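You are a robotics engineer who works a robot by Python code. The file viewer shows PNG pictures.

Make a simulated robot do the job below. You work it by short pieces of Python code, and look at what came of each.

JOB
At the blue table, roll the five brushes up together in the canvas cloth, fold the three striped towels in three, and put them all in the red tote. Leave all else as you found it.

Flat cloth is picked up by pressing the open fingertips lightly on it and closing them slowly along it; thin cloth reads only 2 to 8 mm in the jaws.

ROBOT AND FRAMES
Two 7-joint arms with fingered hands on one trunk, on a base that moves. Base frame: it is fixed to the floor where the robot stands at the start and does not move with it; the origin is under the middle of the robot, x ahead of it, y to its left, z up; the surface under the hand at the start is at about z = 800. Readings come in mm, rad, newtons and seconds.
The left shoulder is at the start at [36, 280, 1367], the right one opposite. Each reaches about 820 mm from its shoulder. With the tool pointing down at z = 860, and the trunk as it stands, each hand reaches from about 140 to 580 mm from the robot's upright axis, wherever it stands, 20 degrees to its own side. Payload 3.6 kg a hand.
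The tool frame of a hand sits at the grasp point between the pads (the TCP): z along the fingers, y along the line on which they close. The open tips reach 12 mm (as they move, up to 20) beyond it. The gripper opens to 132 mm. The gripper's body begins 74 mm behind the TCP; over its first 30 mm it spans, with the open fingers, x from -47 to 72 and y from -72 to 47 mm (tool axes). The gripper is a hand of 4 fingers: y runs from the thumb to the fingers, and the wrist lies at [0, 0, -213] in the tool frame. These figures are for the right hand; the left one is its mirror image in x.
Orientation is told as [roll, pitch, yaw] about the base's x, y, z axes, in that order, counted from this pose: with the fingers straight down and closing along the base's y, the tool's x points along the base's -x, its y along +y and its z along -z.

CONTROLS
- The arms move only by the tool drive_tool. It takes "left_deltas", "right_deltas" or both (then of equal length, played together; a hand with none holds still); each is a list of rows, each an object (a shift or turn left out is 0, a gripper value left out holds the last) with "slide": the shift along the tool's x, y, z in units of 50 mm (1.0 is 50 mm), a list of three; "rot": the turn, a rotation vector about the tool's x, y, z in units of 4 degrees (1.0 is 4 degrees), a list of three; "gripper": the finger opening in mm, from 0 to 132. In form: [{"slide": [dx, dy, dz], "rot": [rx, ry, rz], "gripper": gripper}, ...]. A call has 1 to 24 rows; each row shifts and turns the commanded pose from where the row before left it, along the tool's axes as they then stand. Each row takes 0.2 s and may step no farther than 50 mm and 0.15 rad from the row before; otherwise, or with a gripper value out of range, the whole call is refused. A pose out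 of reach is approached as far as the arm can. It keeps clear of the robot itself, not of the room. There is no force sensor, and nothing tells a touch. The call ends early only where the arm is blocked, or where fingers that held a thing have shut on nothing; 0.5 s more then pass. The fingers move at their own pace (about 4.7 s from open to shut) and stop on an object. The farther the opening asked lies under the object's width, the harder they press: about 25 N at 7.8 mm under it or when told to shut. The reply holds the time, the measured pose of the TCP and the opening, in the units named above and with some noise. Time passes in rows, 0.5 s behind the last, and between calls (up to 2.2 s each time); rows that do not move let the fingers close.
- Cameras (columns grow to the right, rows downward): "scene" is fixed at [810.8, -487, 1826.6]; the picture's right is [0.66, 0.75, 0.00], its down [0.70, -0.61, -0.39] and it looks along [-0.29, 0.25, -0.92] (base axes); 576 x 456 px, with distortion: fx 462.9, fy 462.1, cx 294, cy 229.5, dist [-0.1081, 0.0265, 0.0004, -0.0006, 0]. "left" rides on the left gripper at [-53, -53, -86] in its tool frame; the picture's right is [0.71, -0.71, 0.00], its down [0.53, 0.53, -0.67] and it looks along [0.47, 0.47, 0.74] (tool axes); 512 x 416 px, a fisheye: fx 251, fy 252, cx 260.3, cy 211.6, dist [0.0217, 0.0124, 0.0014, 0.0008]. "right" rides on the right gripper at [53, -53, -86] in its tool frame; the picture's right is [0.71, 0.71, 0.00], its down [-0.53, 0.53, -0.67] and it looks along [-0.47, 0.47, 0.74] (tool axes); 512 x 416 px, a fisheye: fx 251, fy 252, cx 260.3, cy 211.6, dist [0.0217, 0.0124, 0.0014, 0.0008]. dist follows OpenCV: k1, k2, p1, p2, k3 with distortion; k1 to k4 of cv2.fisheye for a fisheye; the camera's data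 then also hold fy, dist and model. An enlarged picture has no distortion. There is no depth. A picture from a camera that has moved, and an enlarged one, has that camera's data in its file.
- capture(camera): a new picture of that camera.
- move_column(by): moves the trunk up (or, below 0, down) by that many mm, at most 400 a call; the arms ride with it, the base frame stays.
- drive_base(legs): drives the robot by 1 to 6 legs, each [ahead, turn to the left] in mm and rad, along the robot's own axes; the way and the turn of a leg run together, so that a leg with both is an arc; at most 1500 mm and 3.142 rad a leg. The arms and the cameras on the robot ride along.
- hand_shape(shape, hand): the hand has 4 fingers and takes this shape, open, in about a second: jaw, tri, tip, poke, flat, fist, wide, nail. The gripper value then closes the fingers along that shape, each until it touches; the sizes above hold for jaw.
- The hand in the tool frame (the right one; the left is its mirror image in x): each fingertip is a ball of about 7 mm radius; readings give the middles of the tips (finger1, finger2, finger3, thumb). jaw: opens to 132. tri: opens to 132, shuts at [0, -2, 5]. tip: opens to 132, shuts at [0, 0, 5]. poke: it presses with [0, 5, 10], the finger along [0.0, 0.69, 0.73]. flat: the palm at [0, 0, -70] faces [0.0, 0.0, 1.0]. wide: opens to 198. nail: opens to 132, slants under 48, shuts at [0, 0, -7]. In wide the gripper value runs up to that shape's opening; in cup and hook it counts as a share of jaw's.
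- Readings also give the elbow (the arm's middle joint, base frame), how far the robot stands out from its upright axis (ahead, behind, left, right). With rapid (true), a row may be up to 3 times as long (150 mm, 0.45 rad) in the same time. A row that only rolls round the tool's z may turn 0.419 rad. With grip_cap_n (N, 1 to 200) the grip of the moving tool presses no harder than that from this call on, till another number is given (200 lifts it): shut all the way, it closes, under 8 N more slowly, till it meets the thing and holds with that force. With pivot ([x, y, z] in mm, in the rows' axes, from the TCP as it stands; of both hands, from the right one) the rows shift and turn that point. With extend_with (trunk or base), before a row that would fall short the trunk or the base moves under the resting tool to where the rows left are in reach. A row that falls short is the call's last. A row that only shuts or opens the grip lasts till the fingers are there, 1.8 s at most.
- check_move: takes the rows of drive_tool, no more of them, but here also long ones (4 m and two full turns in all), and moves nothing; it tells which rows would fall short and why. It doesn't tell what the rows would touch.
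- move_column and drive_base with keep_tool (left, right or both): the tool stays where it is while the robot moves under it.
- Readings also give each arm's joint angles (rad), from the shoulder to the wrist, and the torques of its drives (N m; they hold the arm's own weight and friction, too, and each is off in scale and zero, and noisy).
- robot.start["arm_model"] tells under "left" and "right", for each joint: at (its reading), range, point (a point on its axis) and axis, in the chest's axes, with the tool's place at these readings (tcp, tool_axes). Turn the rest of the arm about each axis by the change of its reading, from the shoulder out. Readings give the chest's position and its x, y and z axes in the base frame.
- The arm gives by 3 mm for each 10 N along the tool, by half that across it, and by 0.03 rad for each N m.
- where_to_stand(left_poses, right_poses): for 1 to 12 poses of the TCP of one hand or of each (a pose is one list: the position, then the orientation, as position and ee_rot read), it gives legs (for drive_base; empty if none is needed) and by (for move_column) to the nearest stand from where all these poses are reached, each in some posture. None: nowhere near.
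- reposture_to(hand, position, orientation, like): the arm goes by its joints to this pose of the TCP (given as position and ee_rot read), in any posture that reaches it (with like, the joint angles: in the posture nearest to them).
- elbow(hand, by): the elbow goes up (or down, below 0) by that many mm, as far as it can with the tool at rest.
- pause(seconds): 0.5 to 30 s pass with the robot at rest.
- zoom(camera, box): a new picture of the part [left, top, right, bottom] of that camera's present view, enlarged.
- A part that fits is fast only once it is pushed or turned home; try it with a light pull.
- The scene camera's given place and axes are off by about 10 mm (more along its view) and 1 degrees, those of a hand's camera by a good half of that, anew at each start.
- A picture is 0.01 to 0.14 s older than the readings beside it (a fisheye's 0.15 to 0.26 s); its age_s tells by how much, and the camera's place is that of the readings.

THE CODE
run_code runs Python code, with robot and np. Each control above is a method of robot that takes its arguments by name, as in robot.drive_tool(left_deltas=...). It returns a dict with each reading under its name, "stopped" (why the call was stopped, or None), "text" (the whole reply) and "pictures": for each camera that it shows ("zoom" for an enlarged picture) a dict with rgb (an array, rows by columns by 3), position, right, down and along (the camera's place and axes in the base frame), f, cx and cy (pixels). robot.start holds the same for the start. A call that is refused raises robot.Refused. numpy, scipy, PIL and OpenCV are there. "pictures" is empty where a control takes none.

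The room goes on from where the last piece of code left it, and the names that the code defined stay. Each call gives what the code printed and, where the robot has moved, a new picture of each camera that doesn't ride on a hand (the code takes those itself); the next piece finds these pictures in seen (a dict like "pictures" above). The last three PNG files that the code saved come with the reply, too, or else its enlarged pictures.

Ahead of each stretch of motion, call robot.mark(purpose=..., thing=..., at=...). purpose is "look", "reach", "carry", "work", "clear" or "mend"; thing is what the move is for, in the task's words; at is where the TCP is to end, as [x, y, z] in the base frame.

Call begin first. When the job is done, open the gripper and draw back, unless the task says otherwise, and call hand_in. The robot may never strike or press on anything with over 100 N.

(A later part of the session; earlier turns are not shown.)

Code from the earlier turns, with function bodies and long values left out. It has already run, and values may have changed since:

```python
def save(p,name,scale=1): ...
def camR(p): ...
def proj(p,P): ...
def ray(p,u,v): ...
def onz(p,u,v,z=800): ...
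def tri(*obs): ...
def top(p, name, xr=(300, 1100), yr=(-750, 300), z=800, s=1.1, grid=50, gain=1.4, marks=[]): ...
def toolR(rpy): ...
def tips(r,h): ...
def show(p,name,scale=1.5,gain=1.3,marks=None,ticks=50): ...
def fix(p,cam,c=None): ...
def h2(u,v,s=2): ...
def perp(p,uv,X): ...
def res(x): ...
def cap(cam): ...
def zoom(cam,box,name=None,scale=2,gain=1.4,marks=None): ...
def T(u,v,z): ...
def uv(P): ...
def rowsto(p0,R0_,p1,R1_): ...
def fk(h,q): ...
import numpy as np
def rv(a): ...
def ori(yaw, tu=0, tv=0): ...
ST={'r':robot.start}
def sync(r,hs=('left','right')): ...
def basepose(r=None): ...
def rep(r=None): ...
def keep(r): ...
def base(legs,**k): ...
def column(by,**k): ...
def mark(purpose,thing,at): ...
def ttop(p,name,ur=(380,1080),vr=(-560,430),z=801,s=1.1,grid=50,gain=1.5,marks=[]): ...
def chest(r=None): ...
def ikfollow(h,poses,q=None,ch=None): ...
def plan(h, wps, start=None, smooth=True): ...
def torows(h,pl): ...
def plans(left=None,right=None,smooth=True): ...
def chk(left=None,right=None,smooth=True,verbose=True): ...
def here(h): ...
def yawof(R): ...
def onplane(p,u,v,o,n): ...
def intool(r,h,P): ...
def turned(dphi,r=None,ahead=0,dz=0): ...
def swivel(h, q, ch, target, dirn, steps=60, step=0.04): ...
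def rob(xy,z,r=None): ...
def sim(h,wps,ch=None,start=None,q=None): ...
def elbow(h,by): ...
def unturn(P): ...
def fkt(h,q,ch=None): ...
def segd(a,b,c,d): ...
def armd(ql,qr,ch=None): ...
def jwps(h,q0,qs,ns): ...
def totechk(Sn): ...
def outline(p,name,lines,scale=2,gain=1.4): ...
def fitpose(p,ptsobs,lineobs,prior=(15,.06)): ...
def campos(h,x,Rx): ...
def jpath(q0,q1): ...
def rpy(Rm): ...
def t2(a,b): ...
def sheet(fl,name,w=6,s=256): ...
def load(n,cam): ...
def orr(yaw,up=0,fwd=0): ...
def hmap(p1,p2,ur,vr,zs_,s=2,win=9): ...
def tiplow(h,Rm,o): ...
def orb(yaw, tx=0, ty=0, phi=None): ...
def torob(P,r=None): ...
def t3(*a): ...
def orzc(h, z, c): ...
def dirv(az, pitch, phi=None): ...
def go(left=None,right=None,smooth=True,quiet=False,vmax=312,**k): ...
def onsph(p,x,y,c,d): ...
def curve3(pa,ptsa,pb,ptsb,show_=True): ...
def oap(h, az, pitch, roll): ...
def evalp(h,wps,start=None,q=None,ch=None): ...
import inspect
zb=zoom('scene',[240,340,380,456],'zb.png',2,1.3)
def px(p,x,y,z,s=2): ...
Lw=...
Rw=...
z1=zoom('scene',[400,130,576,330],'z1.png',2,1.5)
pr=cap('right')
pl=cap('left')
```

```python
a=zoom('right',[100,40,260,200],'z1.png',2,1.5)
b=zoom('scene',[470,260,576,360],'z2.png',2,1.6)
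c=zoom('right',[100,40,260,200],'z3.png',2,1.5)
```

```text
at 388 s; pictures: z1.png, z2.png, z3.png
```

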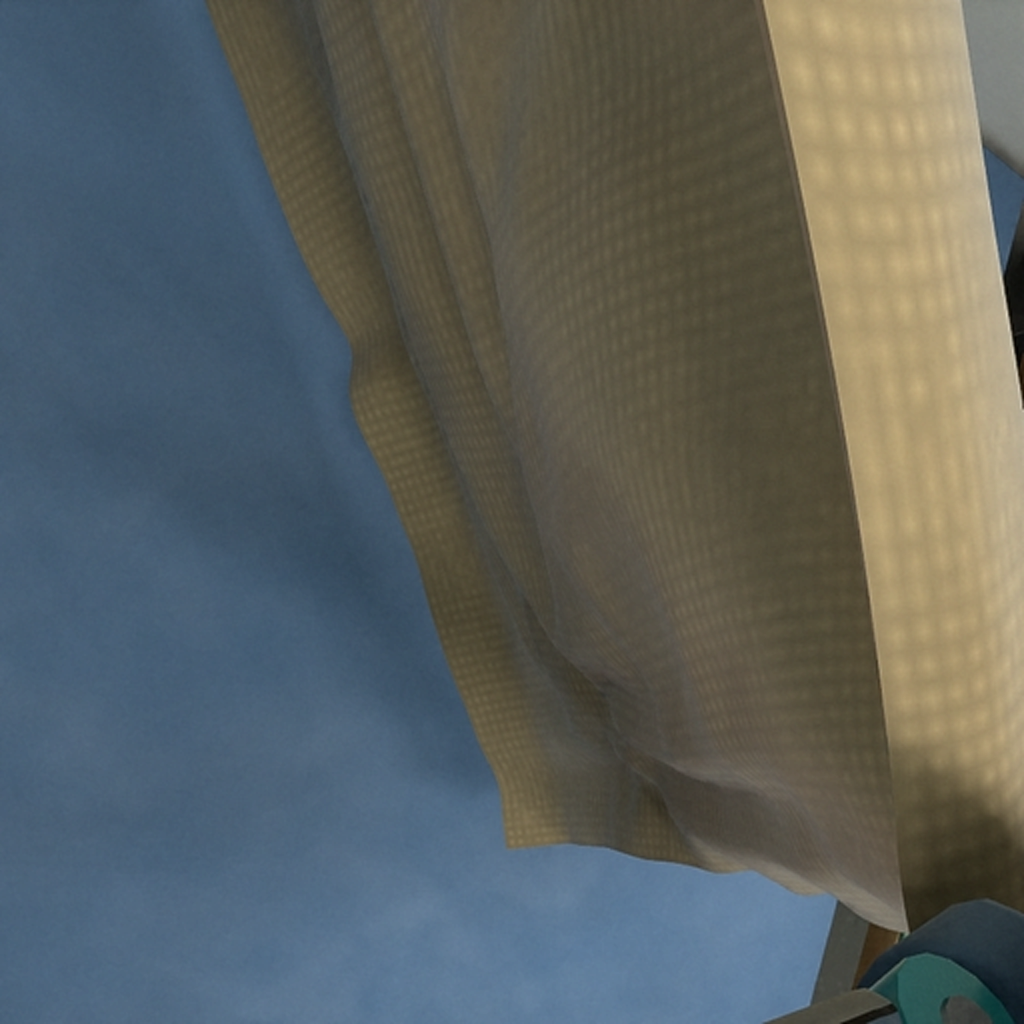

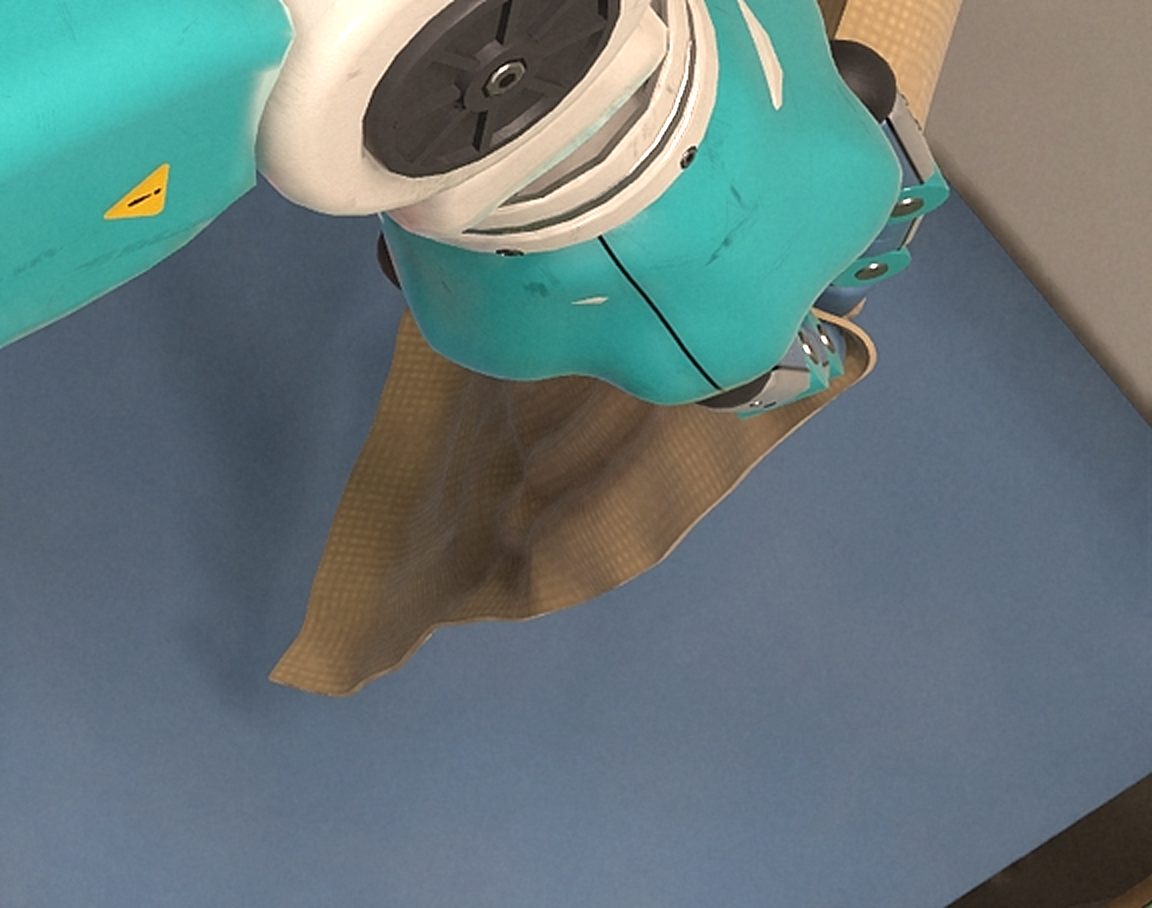

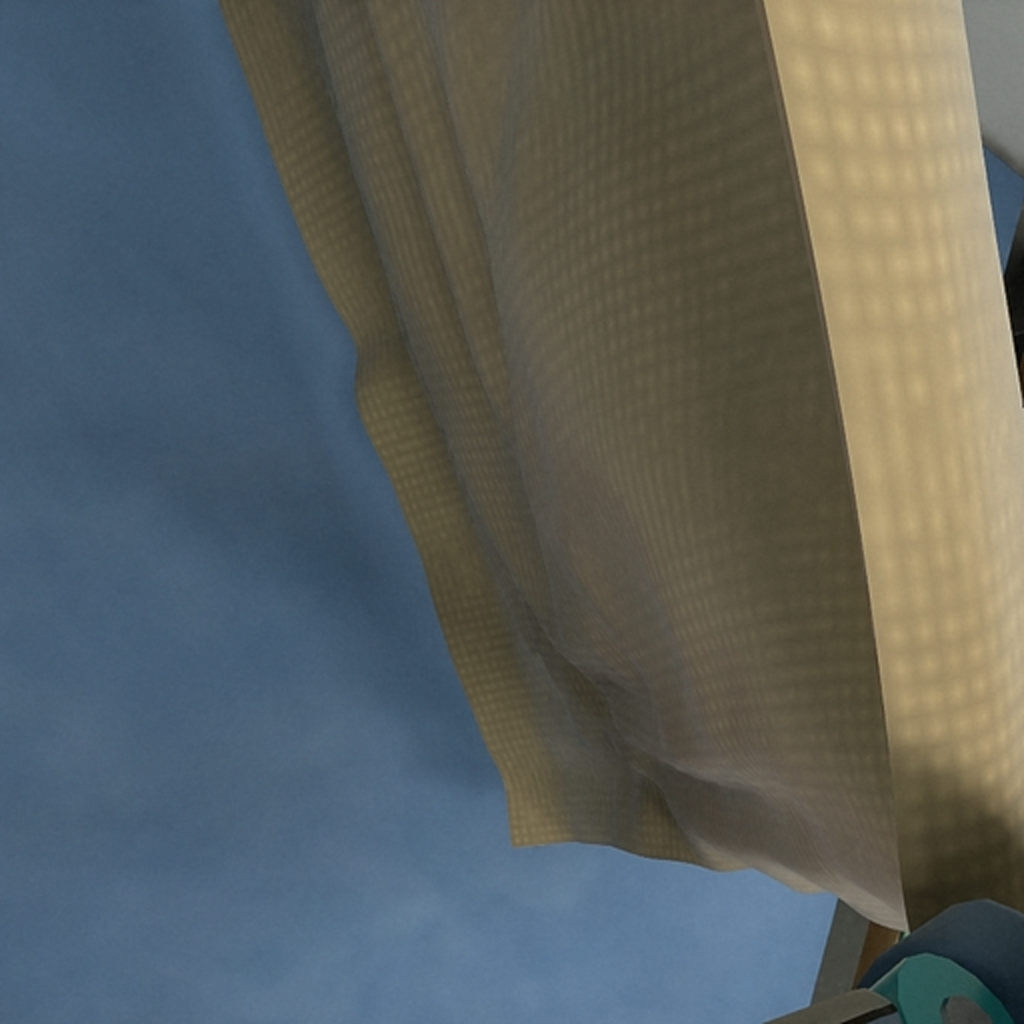

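```python
Pc=t3((a,508,847),(b,271,680));print(np.round(torob(Pc)))
for az,pi,ro in [(17,33,162),(17,20,162),(0,25,162),(-10,25,162),(-20,25,162),(0,35,162),(-15,35,170),(10,10,162)]:
    w=[(rob((345,98),1118),oap('left',az,pi,ro),14)]
    Q,E,err=evalp('left',w);print('L',az,pi,ro,np.round(err,2),np.round(E[:,1].max()),np.round(Q[-1],2),np.round(E[-1]))
for az,pi,ro in [(22,48,-62),(22,35,-62),(10,40,-62),(30,55,-62)]:
    w=[(rob((345,-158),1118),oap('right',az,pi,ro),14)]
    Q,E,err=evalp('right',w);print('R',az,pi,ro,np.round(err,2),np.round(Q[-1],2),np.round(E[-1]))
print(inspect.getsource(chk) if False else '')
for pi in (33,20):
    chk(left=[(rob((345,98),1118),oap('left',5,pi,162),14)],right=[(rob((345,-158),1118),oap('right',22,45,-62),14)])
```

```text
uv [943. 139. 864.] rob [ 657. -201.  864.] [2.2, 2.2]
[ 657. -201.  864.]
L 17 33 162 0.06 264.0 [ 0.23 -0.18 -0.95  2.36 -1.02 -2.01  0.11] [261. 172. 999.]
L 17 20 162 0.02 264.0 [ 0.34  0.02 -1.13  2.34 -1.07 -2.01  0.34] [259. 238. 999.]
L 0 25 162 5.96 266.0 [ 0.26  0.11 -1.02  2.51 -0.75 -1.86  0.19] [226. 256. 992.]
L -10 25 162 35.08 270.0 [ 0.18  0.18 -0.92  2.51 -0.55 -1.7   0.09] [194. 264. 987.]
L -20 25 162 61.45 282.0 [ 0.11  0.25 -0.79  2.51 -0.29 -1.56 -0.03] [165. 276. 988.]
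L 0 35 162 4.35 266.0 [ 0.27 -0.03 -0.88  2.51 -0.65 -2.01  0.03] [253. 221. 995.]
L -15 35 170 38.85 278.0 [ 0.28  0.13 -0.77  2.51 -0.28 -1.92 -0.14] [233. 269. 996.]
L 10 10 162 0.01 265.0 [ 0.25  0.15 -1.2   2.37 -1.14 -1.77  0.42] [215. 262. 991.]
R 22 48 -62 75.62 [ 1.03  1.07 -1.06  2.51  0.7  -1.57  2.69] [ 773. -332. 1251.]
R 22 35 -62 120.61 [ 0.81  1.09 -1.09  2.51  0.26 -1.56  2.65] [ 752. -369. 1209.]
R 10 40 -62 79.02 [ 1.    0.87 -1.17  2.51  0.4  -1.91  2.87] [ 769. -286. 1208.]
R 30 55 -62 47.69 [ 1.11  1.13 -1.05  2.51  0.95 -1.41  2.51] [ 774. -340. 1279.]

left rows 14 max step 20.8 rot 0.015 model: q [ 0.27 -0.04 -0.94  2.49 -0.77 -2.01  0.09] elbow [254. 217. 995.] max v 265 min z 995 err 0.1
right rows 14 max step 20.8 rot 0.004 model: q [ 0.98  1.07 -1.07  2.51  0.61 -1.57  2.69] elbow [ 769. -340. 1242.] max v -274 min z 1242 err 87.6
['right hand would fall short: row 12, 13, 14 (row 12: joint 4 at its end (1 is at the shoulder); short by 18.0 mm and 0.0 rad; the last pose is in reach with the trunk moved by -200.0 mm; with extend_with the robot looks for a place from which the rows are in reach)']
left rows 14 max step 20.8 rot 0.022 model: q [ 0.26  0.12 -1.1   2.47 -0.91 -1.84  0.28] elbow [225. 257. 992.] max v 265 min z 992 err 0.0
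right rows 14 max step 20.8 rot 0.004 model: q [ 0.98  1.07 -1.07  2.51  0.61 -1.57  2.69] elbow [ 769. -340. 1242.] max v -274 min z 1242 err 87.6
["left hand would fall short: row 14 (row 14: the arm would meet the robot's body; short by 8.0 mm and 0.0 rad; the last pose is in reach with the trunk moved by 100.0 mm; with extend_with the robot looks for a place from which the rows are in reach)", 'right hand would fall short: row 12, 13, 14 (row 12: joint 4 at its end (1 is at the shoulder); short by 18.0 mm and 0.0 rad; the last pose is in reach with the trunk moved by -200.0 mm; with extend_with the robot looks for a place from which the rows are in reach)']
at 391 s; pictures: scene
```

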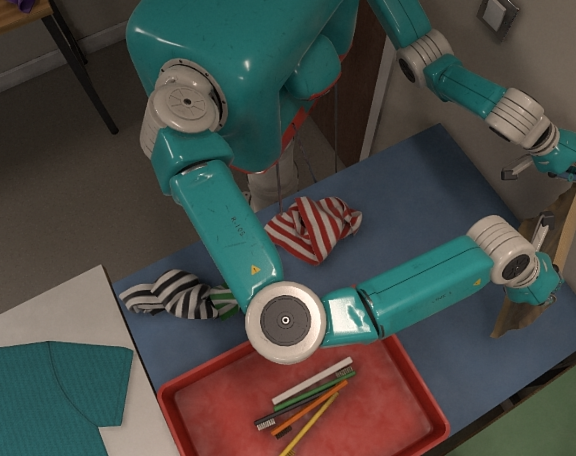

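```python
def robax(ax):
    a=ST['r']['robot x, y, heading'][2];return rv([0,0,a])@np.array(ax,float)
def pitchby(R,deg): return rv(robax([0,1,0])*np.radians(deg))@R
RL0=oap('left',17,33,162);RR0=oap('right',22,48,-62)
print(np.round(RR0[:,2],2),np.round(robax([1,0,0]),2), np.round(pitchby(RR0,30)[:,2],2))
for d in (20,30,40,50):
    w=[(rob((335,-158),1085),pitchby(RR0,d),14)]
    Q,E,err=evalp('right',w);print('R',d,np.round(err,2),np.round(Q[-1],2),np.round(E[-1]))
for d in (0,8,15,22):
    w=[(rob((335,98),1085),pitchby(RL0,d),14)]
    Q,E,err=evalp('left',w);print('L',d,np.round(err,2),np.round(E[:,1].max()),np.round(Q[-1],2),np.round(E[-1]))
for dl,dr in [(10,0),(15,10),(20,15)]:
  for x,z in [(590,850),(600,835)]:
    wl=[(rob((335,98),1085),pitchby(RL0,5),14),(rob((460,98),950),pitchby(RL0,18),8),(rob((x,98),z),pitchby(RL0,dl),8)]
    wr=[(rob((335,-158),1085),pitchby(RR0,40),14),(rob((460,-158),950),pitchby(RR0,30),8),(rob((x,-158),z),pitchby(RR0,dr),8)]
    Q,E,err=evalp('left',wl);print('L',dl,x,z,np.round(err,2),np.round(E[:,1].max()),np.round(Q[-1],2),np.round(E[-1]))
    Q,E,err=evalp('right',wr);print('R',dr,x,z,np.round(err,2),np.round(Q[-1],2),np.round(E[-1]))
```

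```text
[ 0.49  0.45 -0.74] [0.94 0.35 0.  ] [ 0.07  0.29 -0.95]
R 20 9.54 [ 1.11  1.08 -1.1   2.51  1.1  -1.39  2.63] [ 776. -327. 1270.]
R 30 0.0 [ 1.15  1.09 -1.09  2.42  1.34 -1.35  2.53] [ 778. -324. 1280.]
R 40 0.0 [ 1.17  1.07 -1.08  2.29  1.55 -1.36  2.43] [ 780. -316. 1282.]
R 50 0.0 [ 1.17  1.03 -1.08  2.16  1.73 -1.4   2.34] [ 781. -306. 1278.]
L 0 0.03 263.0 [ 0.2  -0.07 -1.03  2.35 -0.96 -2.01  0.27] [238. 198. 990.]
L 8 0.15 263.0 [ 0.13 -0.22 -0.92  2.33 -0.98 -2.01  0.07] [244. 150. 996.]
L 15 0.5 263.0 [ 0.08 -0.36 -0.83  2.3  -1.02 -2.01 -0.1 ] [ 254.  109. 1009.]
L 22 18.56 263.0 [ 0.1  -0.4  -0.74  2.27 -1.04 -2.01 -0.22] [ 263.  104. 1014.]
L 10 590 850 0.1 260.0 [ 0.57 -0.15 -0.44  0.97 -0.61 -1.07  0.62] [ 344.  232. 1043.]
R 0 590 850 0.04 [ 0.84  0.59 -1.26  1.3   0.47 -0.62  2.17] [ 730. -238. 1126.]
L 10 600 835 0.1 260.0 [ 0.63 -0.16 -0.43  0.82 -0.62 -0.99  0.69] [ 358.  234. 1054.]
R 0 600 835 0.04 [ 0.84  0.54 -1.26  1.19  0.5  -0.56  2.13] [ 725. -225. 1120.]
L 15 590 850 0.1 260.0 [ 0.62 -0.16 -0.39  0.94 -0.53 -1.12  0.54] [ 354.  233. 1051.]
R 10 590 850 0.04 [ 0.93  0.58 -1.29  1.21  0.86 -0.67  1.95] [ 740. -219. 1145.]
L 15 600 835 0.1 260.0 [ 0.68 -0.17 -0.38  0.79 -0.54 -1.04  0.6 ] [ 368.  235. 1063.]
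R 10 600 835 0.04 [ 0.93  0.53 -1.3   1.09  0.9  -0.62  1.87] [ 733. -205. 1139.]
L 20 590 850 0.1 260.0 [ 0.67 -0.18 -0.34  0.9  -0.46 -1.17  0.47] [ 366.  235. 1061.]
R 15 590 850 0.04 [ 0.96  0.56 -1.28  1.14  1.03 -0.72  1.82] [ 741. -208. 1151.]
L 20 600 835 0.1 260.0 [ 0.73 -0.18 -0.33  0.74 -0.47 -1.08  0.52] [ 380.  237. 1074.]
R 15 600 835 0.04 [ 0.96  0.5  -1.28  1.02  1.08 -0.68  1.74] [ 733. -193. 1144.]
at 391 s; pictures: none, as the robot has not moved
```

```python
Lw=[(rob((320,100),1090),pitchby(RL0,-6),18)]
Rw=[(rob((322,-156),1090),pitchby(RR0,38),18)]
res=chk(left=Lw,right=Rw)
print(res)
```

```text
left rows 18 max step 17.7 rot 0.006 model: q [ 0.21  0.01 -1.15  2.38 -1.05 -2.01  0.36] elbow [228. 217. 988.] max v 264 min z 988 err 0.0
right rows 18 max step 17.6 rot 0.037 model: q [ 1.17  1.08 -1.08  2.37  1.51 -1.36  2.5 ] elbow [ 779. -318. 1285.] max v -267 min z 1280 err 0.0
["left hand would fall short: row 16, 17, 18 (row 16: the arm would meet the robot's body; short by 15.0 mm and 0.0 rad; the last pose is in reach with the trunk moved by -250.0 mm; with extend_with the robot looks for a place from which the rows are in reach)"]
None
at 393 s; pictures: scene
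```

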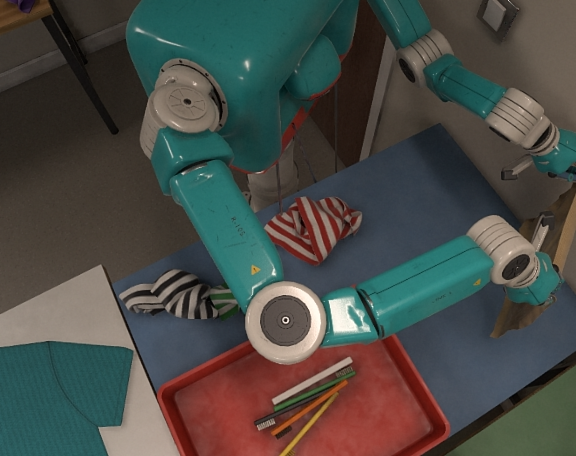

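```python
def chk2(**k):
    o=plans(k.get('left'),k.get('right'),True)
    r=robot.check_move(**{h+'_deltas':torows(h,pl_) for h,pl_ in o.items()})
    import re
    return [l for l in r['text'].split('\n') if 'short' in l or 'reach' in l][:2]
for az,pi,ro in [(17,38,162),(5,33,162),(5,40,162),(-5,35,162),(5,45,150),(17,45,150),(-10,45,162)]:
  for x in (325,):
    w=[(rob((x,105),1078),oap('left',az,pi,ro),18)]
    Q,E,err=evalp('left',w);print('L',az,pi,ro,x,np.round(err,1),np.round(E[:,1].max()),np.round(Q[-1],2),[s[:130] for s in chk2(left=w)])
```

```text
L 17 38 162 325 0.1 264.0 [ 0.13 -0.11 -0.99  2.38 -0.96 -2.01  0.19] ["left hand would fall short: row 18 (row 18: the arm would meet the robot's body; short by 12.0 mm and 0.0 rad; the last pose is in"]
L 5 33 162 325 0.0 265.0 [ 0.19  0.1  -1.05  2.5  -0.77 -1.94  0.26] ["left hand would fall short: row 18 (row 18: the arm would meet the robot's body; short by 16.0 mm and 0.017 rad; the last pose is "]
L 5 40 162 325 0.1 265.0 [ 0.16 -0.01 -0.94  2.5  -0.71 -2.01  0.12] ['every row is in reach']
L -5 35 162 325 20.9 266.0 [ 0.13  0.14 -0.96  2.51 -0.58 -1.85  0.12] ["left hand would fall short: row 17, 18 (row 17: the arm would meet the robot's body; short by 8.0 mm and 0.017 rad; the last pose "]
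L 5 45 150 325 0.2 264.0 [ 0.1  -0.15 -0.86  2.49 -0.73 -2.01  0.17] ['every row is in reach']
L 17 45 150 325 0.1 263.0 [ 0.07 -0.25 -0.89  2.38 -0.95 -2.01  0.25] ['every row is in reach']
L -10 45 162 325 21.6 266.0 [ 0.16  0.02 -0.78  2.51 -0.37 -2.01 -0.07] ["left hand would fall short: row 17, 18 (row 17: the arm would meet the robot's body; short by 8.0 mm and 0.017 rad; the last pose "]
at 395 s; pictures: scene
```

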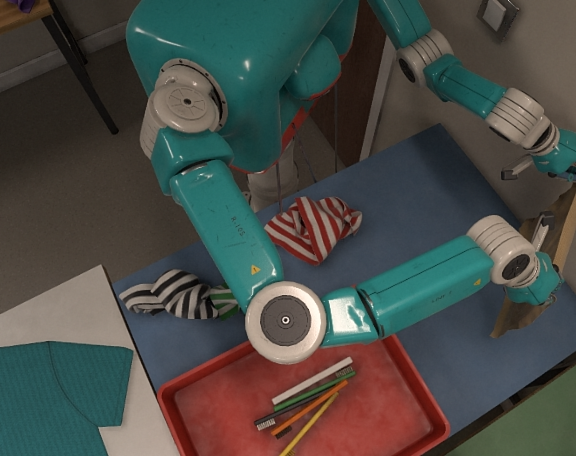

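```python
RL1=oap('left',6,33,162)
Lw=[(rob((345,98),1082),RL1,18)]
Rw=[(rob((352,-157),1082),pitchby(RR0,30),18)]
Q,E,err=evalp('left',Lw);print(np.round(err,1),np.round(E[:,1].max()),np.round(Q[-1],2),Q[:,5].min())
c=chk2(left=Lw,right=Rw);print(c)
if c==['every row is in reach'] and Q[:,5].min()>-1.97:
    mark('mend','canvas cloth',Lw[-1][0])
    r=go(left=Lw,right=Rw)
    pr=cap('right'); show(pr,'r.png',2)
    pl=cap('left'); show(pl,'l.png',2)
    z1=zoom('scene',[300,100,500,320],'z1.png',2,1.5)
```

```text
0.0 265.0 [ 0.24  0.06 -1.    2.44 -0.73 -1.94  0.25] -1.93994654488984
['every row is in reach']
t 398.7 stopped None base [283.1 -49.8  32.9] chest [ 287.  -50. 1290.] out [380.0, 250.0, 350.0, 560.0]
  left [ 521.4  219.7 1081.3] err [ 1.9 -0.3 -0.7] 0.005 open 0.0 elbow [228. 233. 989.] q [ 0.23  0.04 -0.99  2.43 -0.75 -1.93  0.23]
  right [ 664.7   10.5 1081.6] err [ 0.8  0.8 -0.4] 0.006 open 0.0 elbow [ 778. -321. 1279.] q [ 1.15  1.08 -1.09  2.36  1.34 -1.33  2.48]
at 400 s; pictures: scene, r.png, l.png, z1.png
```

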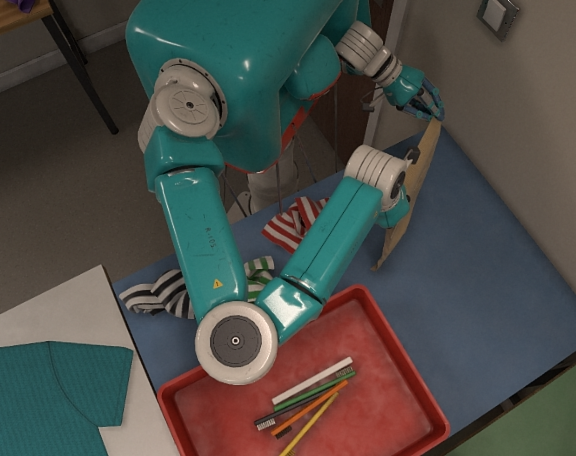

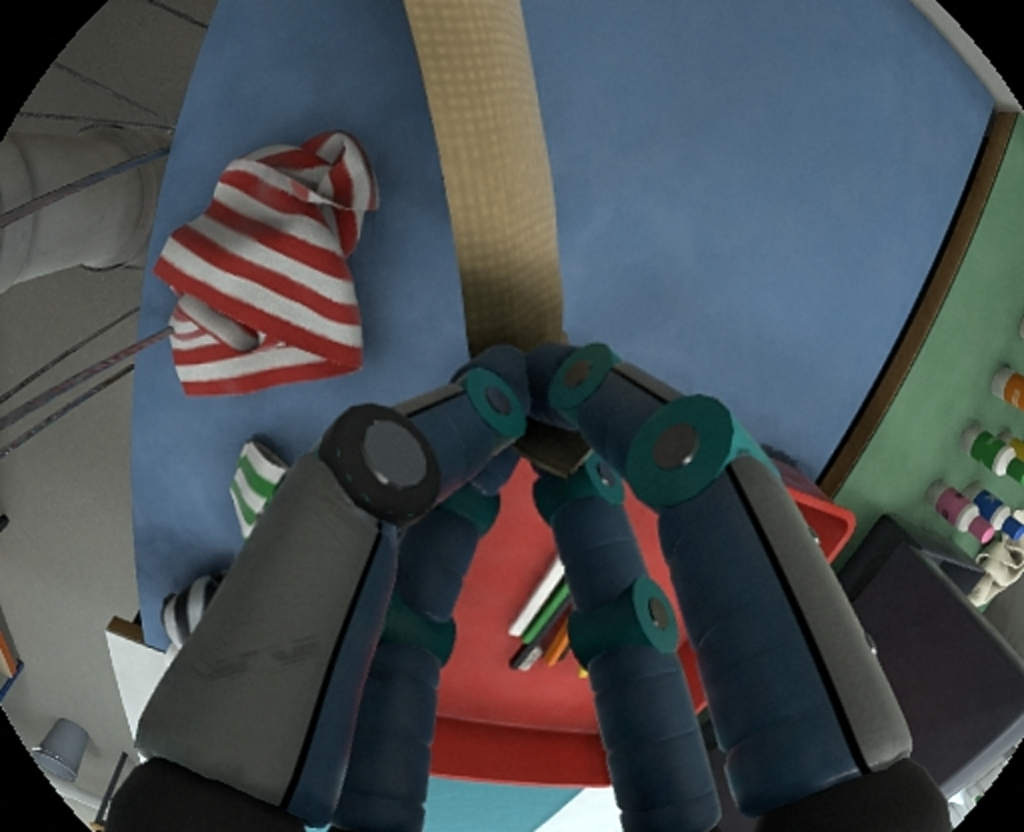

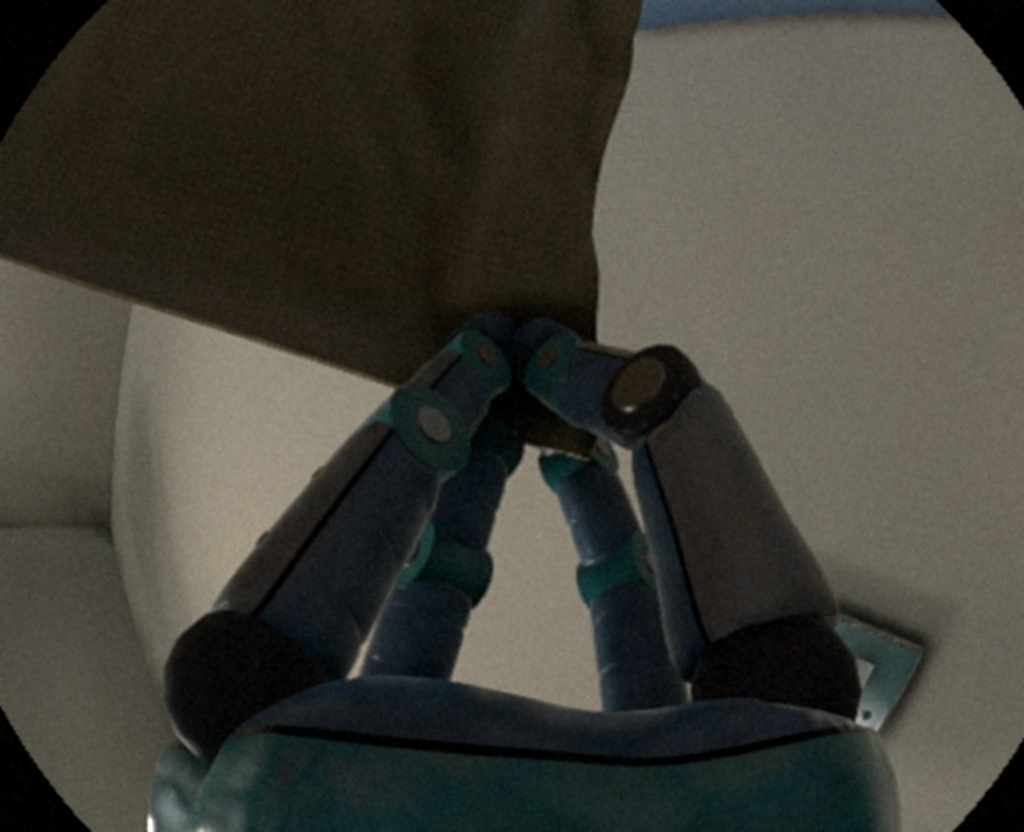

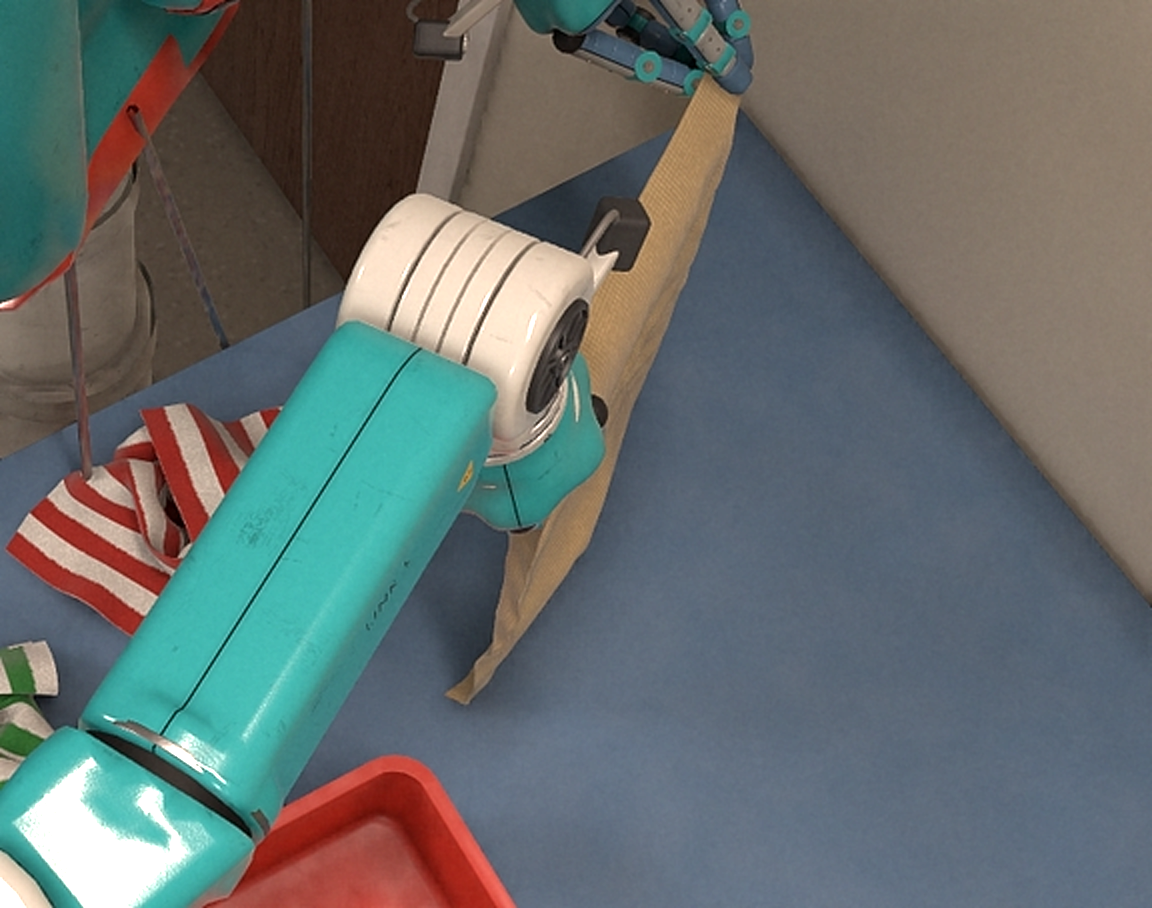

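```python
Lw=[(rob((343,98),1035),RL1,4),(rob((450,95),928),oap('left',14,48,162),9),(rob((585,90),836),pitchby(RL0,20),10)]
Rw=[(rob((348,-157),1035),pitchby(RR0,30),4),(rob((452,-160),928),pitchby(RR0,25),9),(rob((587,-165),836),pitchby(RR0,15),10)]
Q,E,err=evalp('left',Lw);print(np.round(err,1),np.round(E[:,1].max()),np.round(Q[-1],2),Q[:,5].min())
c=chk2(left=Lw,right=Rw);print(c)
if c==['every row is in reach'] and Q[:,5].min()>-1.97:
    mark('mend','canvas cloth',Lw[-1][0])
    r=go(left=Lw,right=Rw)
    pr=cap('right'); show(pr,'r.png',2)
    pl=cap('left'); show(pl,'l.png',2)
    z1=zoom('scene',[345,150,535,340],'z1.png',2,1.5)
```

```text
0.0 251.0 [ 0.72 -0.12 -0.54  0.82 -0.32 -1.16  0.61] -1.8872853323225576
['every row is in reach']
t 407.3 stopped None base [283.1 -49.8  32.9] chest [ 287.  -49. 1289.] out [600.0, 250.0, 350.0, 440.0]
  left [726.5 342.9 835.3] err [ 1.2 -0.7 -0.7] 0.003 open 0.0 elbow [ 371.  246. 1067.] q [ 0.71 -0.13 -0.52  0.83 -0.34 -1.17  0.6 ]
  right [865.5 132.7 835.4] err [-0.1  2.1 -0.6] 0.008 open 0.0 elbow [ 738. -208. 1146.] q [ 0.95  0.55 -1.3   1.11  1.05 -0.69  1.79]
at 409 s; pictures: scene, r.png, l.png, z1.png
```

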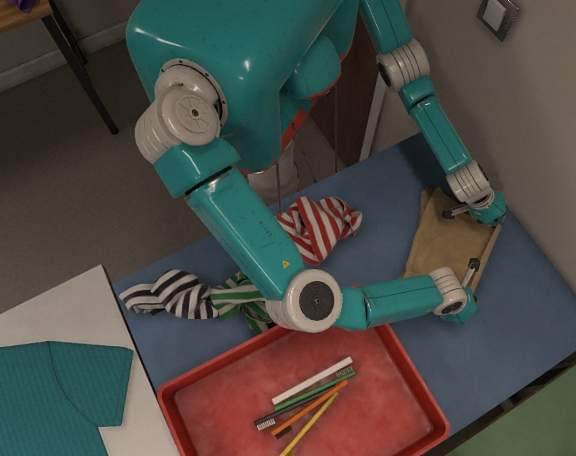

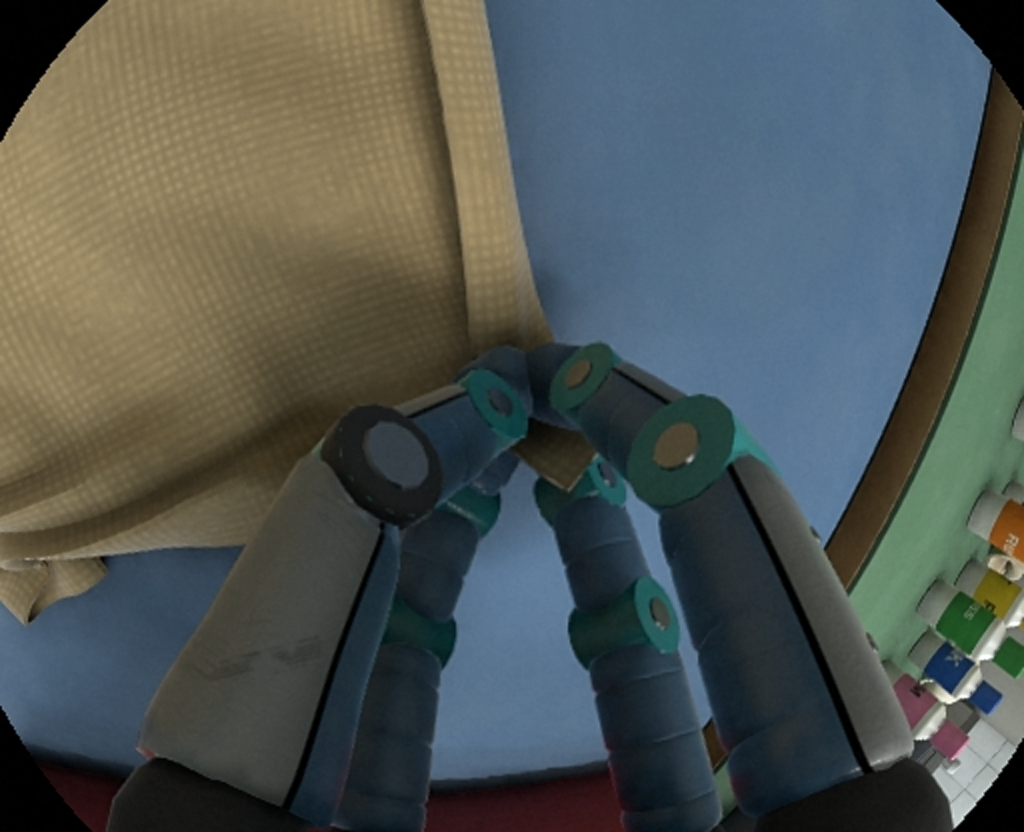

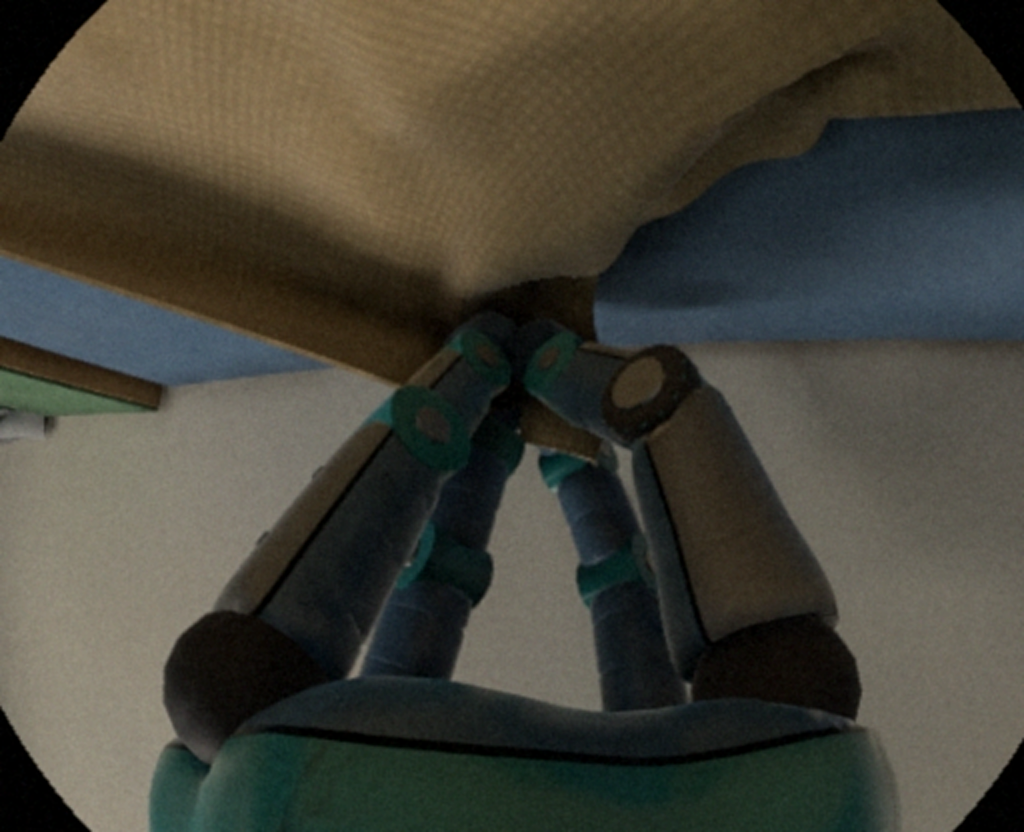

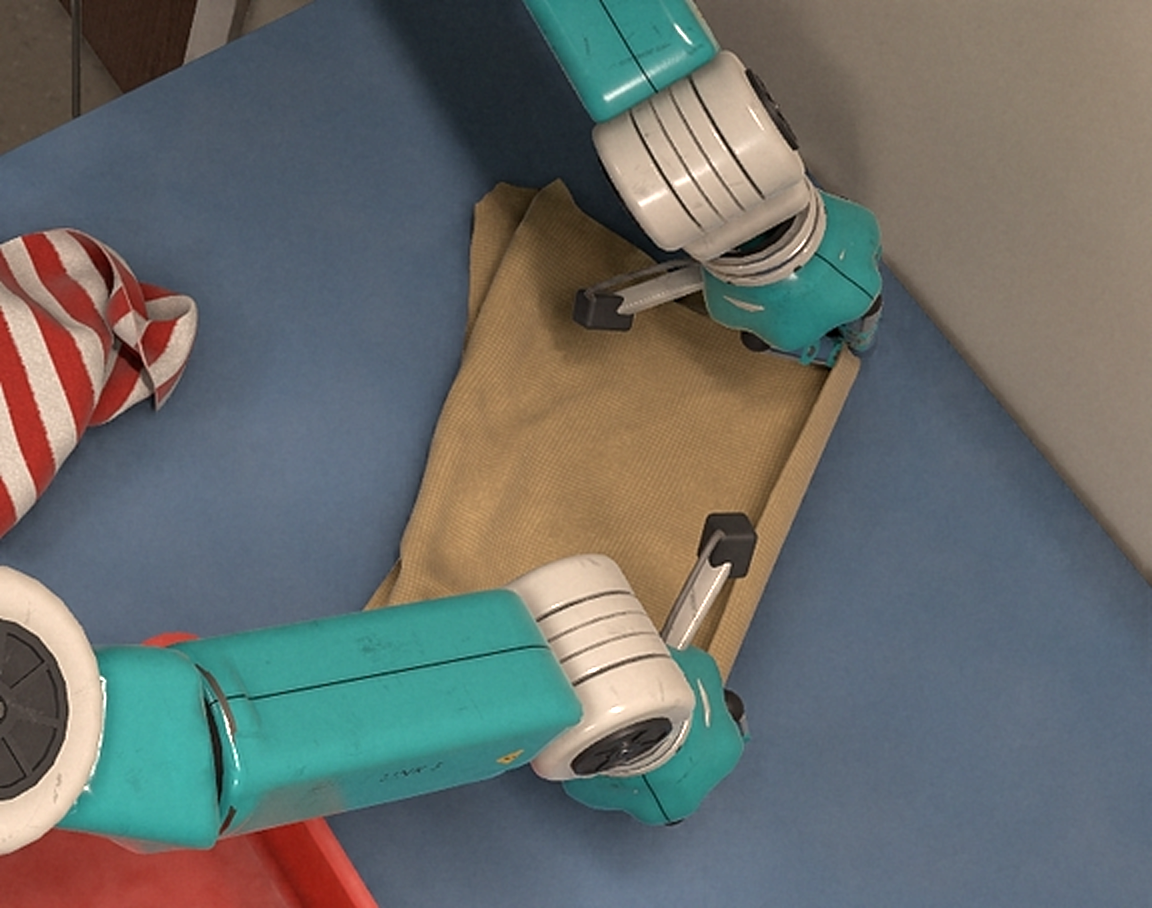

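```python
for x,y in [(497,185),(560,182),(455,380),(402,560),(367,607)]:
    print(np.round(torob(px(z1,x,y,806))))
Lw=[(rob((470,95),945),oap('left',14,48,162),8),(rob((385,98),1050),oap('left',9,38,162),6),(rob((345,98),1084),RL1,6)]
Rw=[(rob((473,-160),945),pitchby(RR0,25),8),(rob((390,-157),1050),pitchby(RR0,29),6),(rob((350,-157),1084),pitchby(RR0,30),6)]
Q,E,err=evalp('left',Lw);print(np.round(err,1),np.round(E[:,1].max()),np.round(Q[-1],2),Q[:,5].min())
c=chk2(left=Lw,right=Rw);print(c)
if c==['every row is in reach'] and Q[:,5].min()>-1.97:
    mark('mend','canvas cloth',Lw[-1][0])
    r=go(left=Lw,right=Rw)
    pr=cap('right'); show(pr,'r.png',2)
    z1=zoom('scene',[340,180,460,300],'z1.png',2,1.5)
```

```text
[400. 102. 806.]
[430. 120. 806.]
[425. -16. 806.]
[ 439. -121.  806.]
[ 433. -152.  806.]
0.0 249.0 [ 0.25  0.06 -1.    2.44 -0.73 -1.96  0.26] -1.9601674908038325
['every row is in reach']
t 415.8 stopped None base [283.1 -49.8  32.9] chest [ 287.  -49. 1290.] out [380.0, 250.0, 350.0, 560.0]
  left [ 520.2  219.8 1082.9] err [ 0.8 -0.1 -1.1] 0.006 open 0.0 elbow [230. 235. 990.] q [ 0.24  0.04 -0.99  2.44 -0.74 -1.94  0.24]
  right [ 663.2    9.6 1084.8] err [1.  1.  0.8] 0.006 open 0.0 elbow [ 779. -320. 1285.] q [ 1.17  1.08 -1.11  2.36  1.36 -1.32  2.49]
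at 417 s; pictures: scene, r.png, z1.png
```

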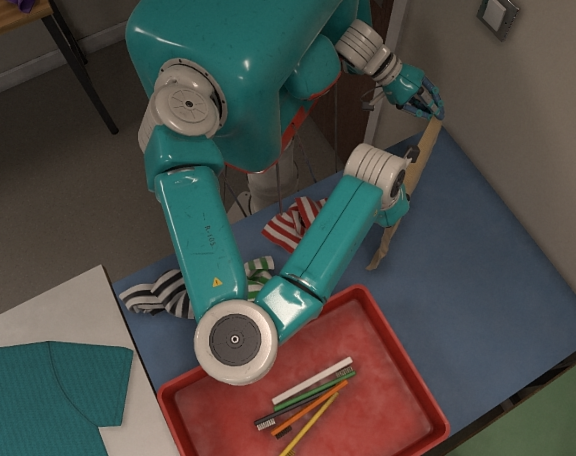

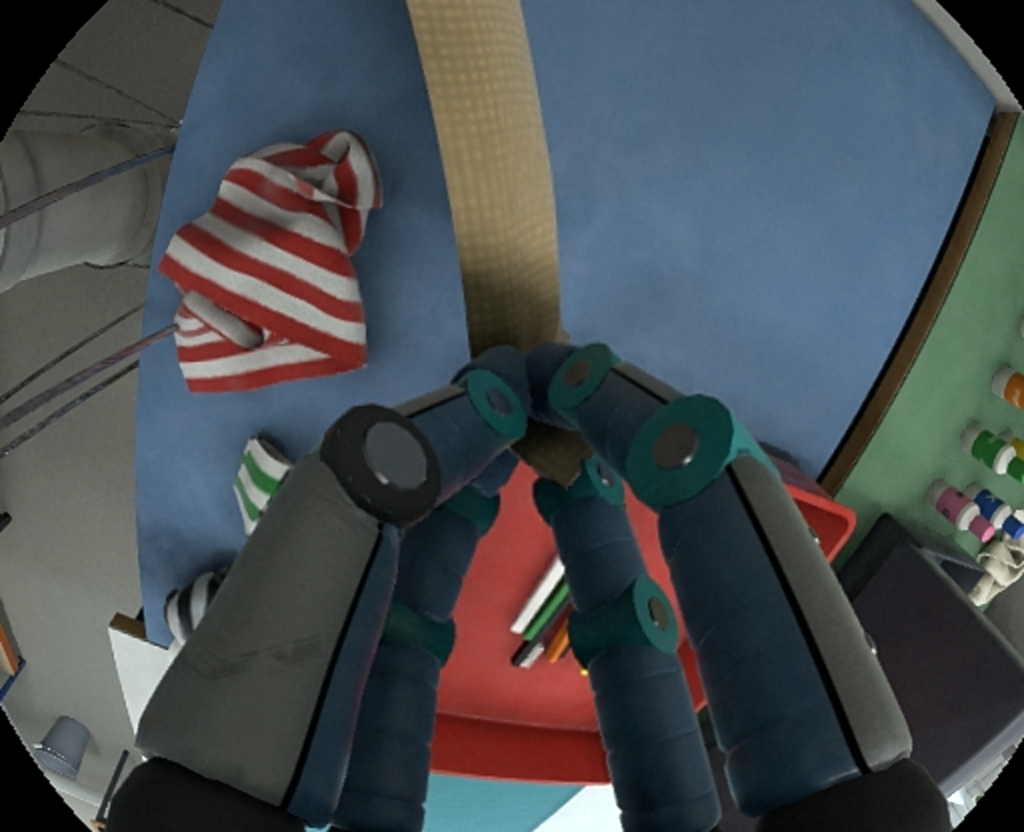

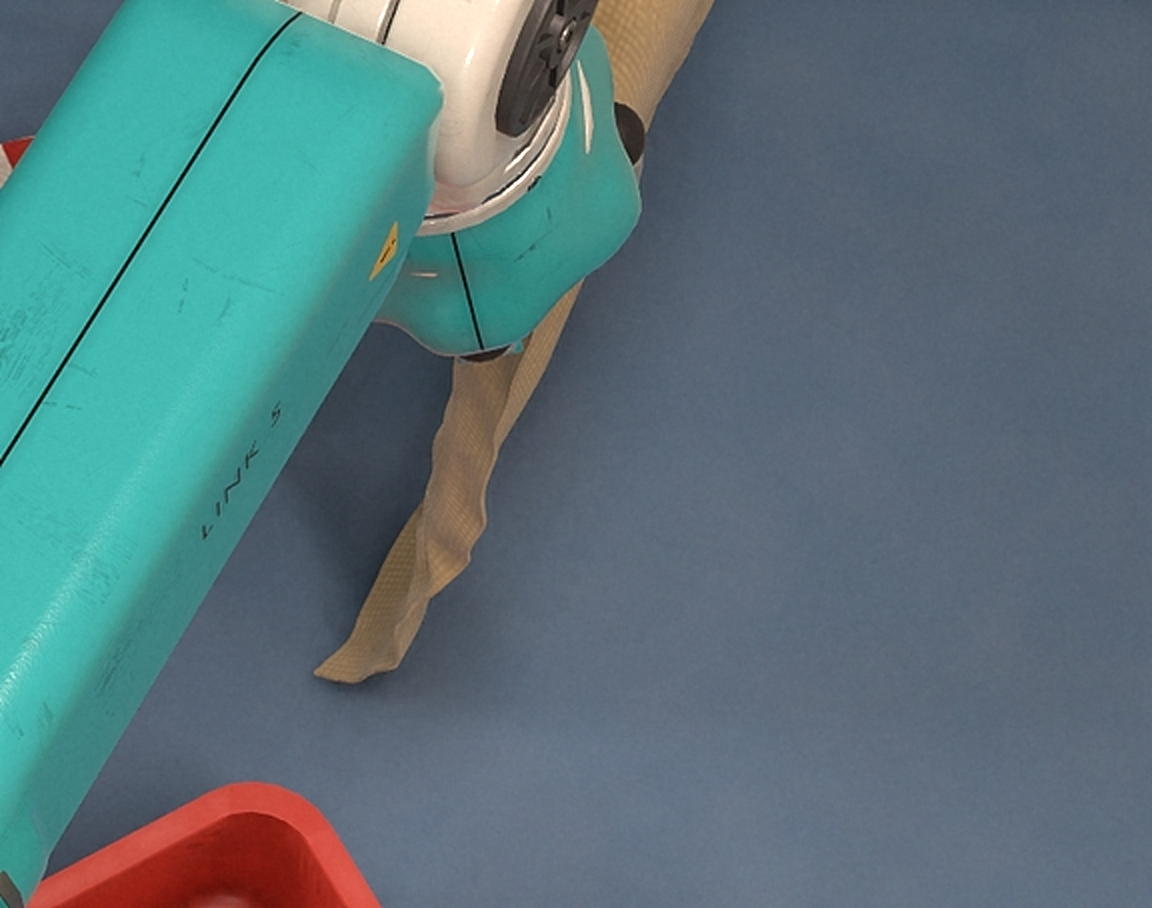

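```python
pts=[(366,1067,3),(400,1046,3),(456,1000,4),(518,940,4),(565,881,4),(598,836,5)]
Lw=[];Rw=[]
RLe=pitchby(RL0,18);RRe=pitchby(RR0,12)
from scipy.spatial.transform import Rotation as Rot, Slerp
def slerp(A,B,t): return Slerp([0,1],Rot.from_matrix([A,B]))(t).as_matrix()
for x,z,n in pts:
    t=(1084-z)/(1084-836)
    Lw.append((rob((x,98-10*t),z),slerp(RL1,RLe,t),n))
    Rw.append((rob((x+4-2*t,-157-10*t),z),slerp(pitchby(RR0,30),RRe,t),n))
Q,E,err=evalp('left',Lw);print(np.round(err,1),np.round(E[:,1].max()),np.round(Q[-1],2),Q[:,5].min())
c=chk2(left=Lw,right=Rw);print(c)
if c==['every row is in reach'] and Q[:,5].min()>-1.97:
    mark('mend','canvas cloth',Lw[-1][0])
    r=go(left=Lw,right=Rw)
    pr=cap('right'); show(pr,'r.png',2)
    pl=cap('left'); show(pl,'l.png',2)
    z1=zoom('scene',[345,150,535,340],'z1.png',2,1.5)
```

```text
0.0 254.0 [ 0.76 -0.14 -0.52  0.73 -0.36 -1.09  0.65] -1.917484331200645
['every row is in reach']
t 421.8 stopped None base [283.1 -49.8  32.9] chest [ 287.  -49. 1290.] out [620.0, 250.0, 360.0, 440.0]
  left [739.2 348.6 834.7] err [ 1.9 -0.5 -1.3] 0.002 open 0.0 elbow [ 381.  245. 1077.] q [ 0.75 -0.15 -0.5   0.73 -0.38 -1.09  0.64]
  right [877.1 137.2 835.9] err [-0.4  1.2 -0.1] 0.008 open 0.0 elbow [ 735. -207. 1144.] q [ 0.94  0.54 -1.3   1.08  0.99 -0.64  1.81]
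at 422 s; pictures: scene, r.png, l.png, z1.png
```

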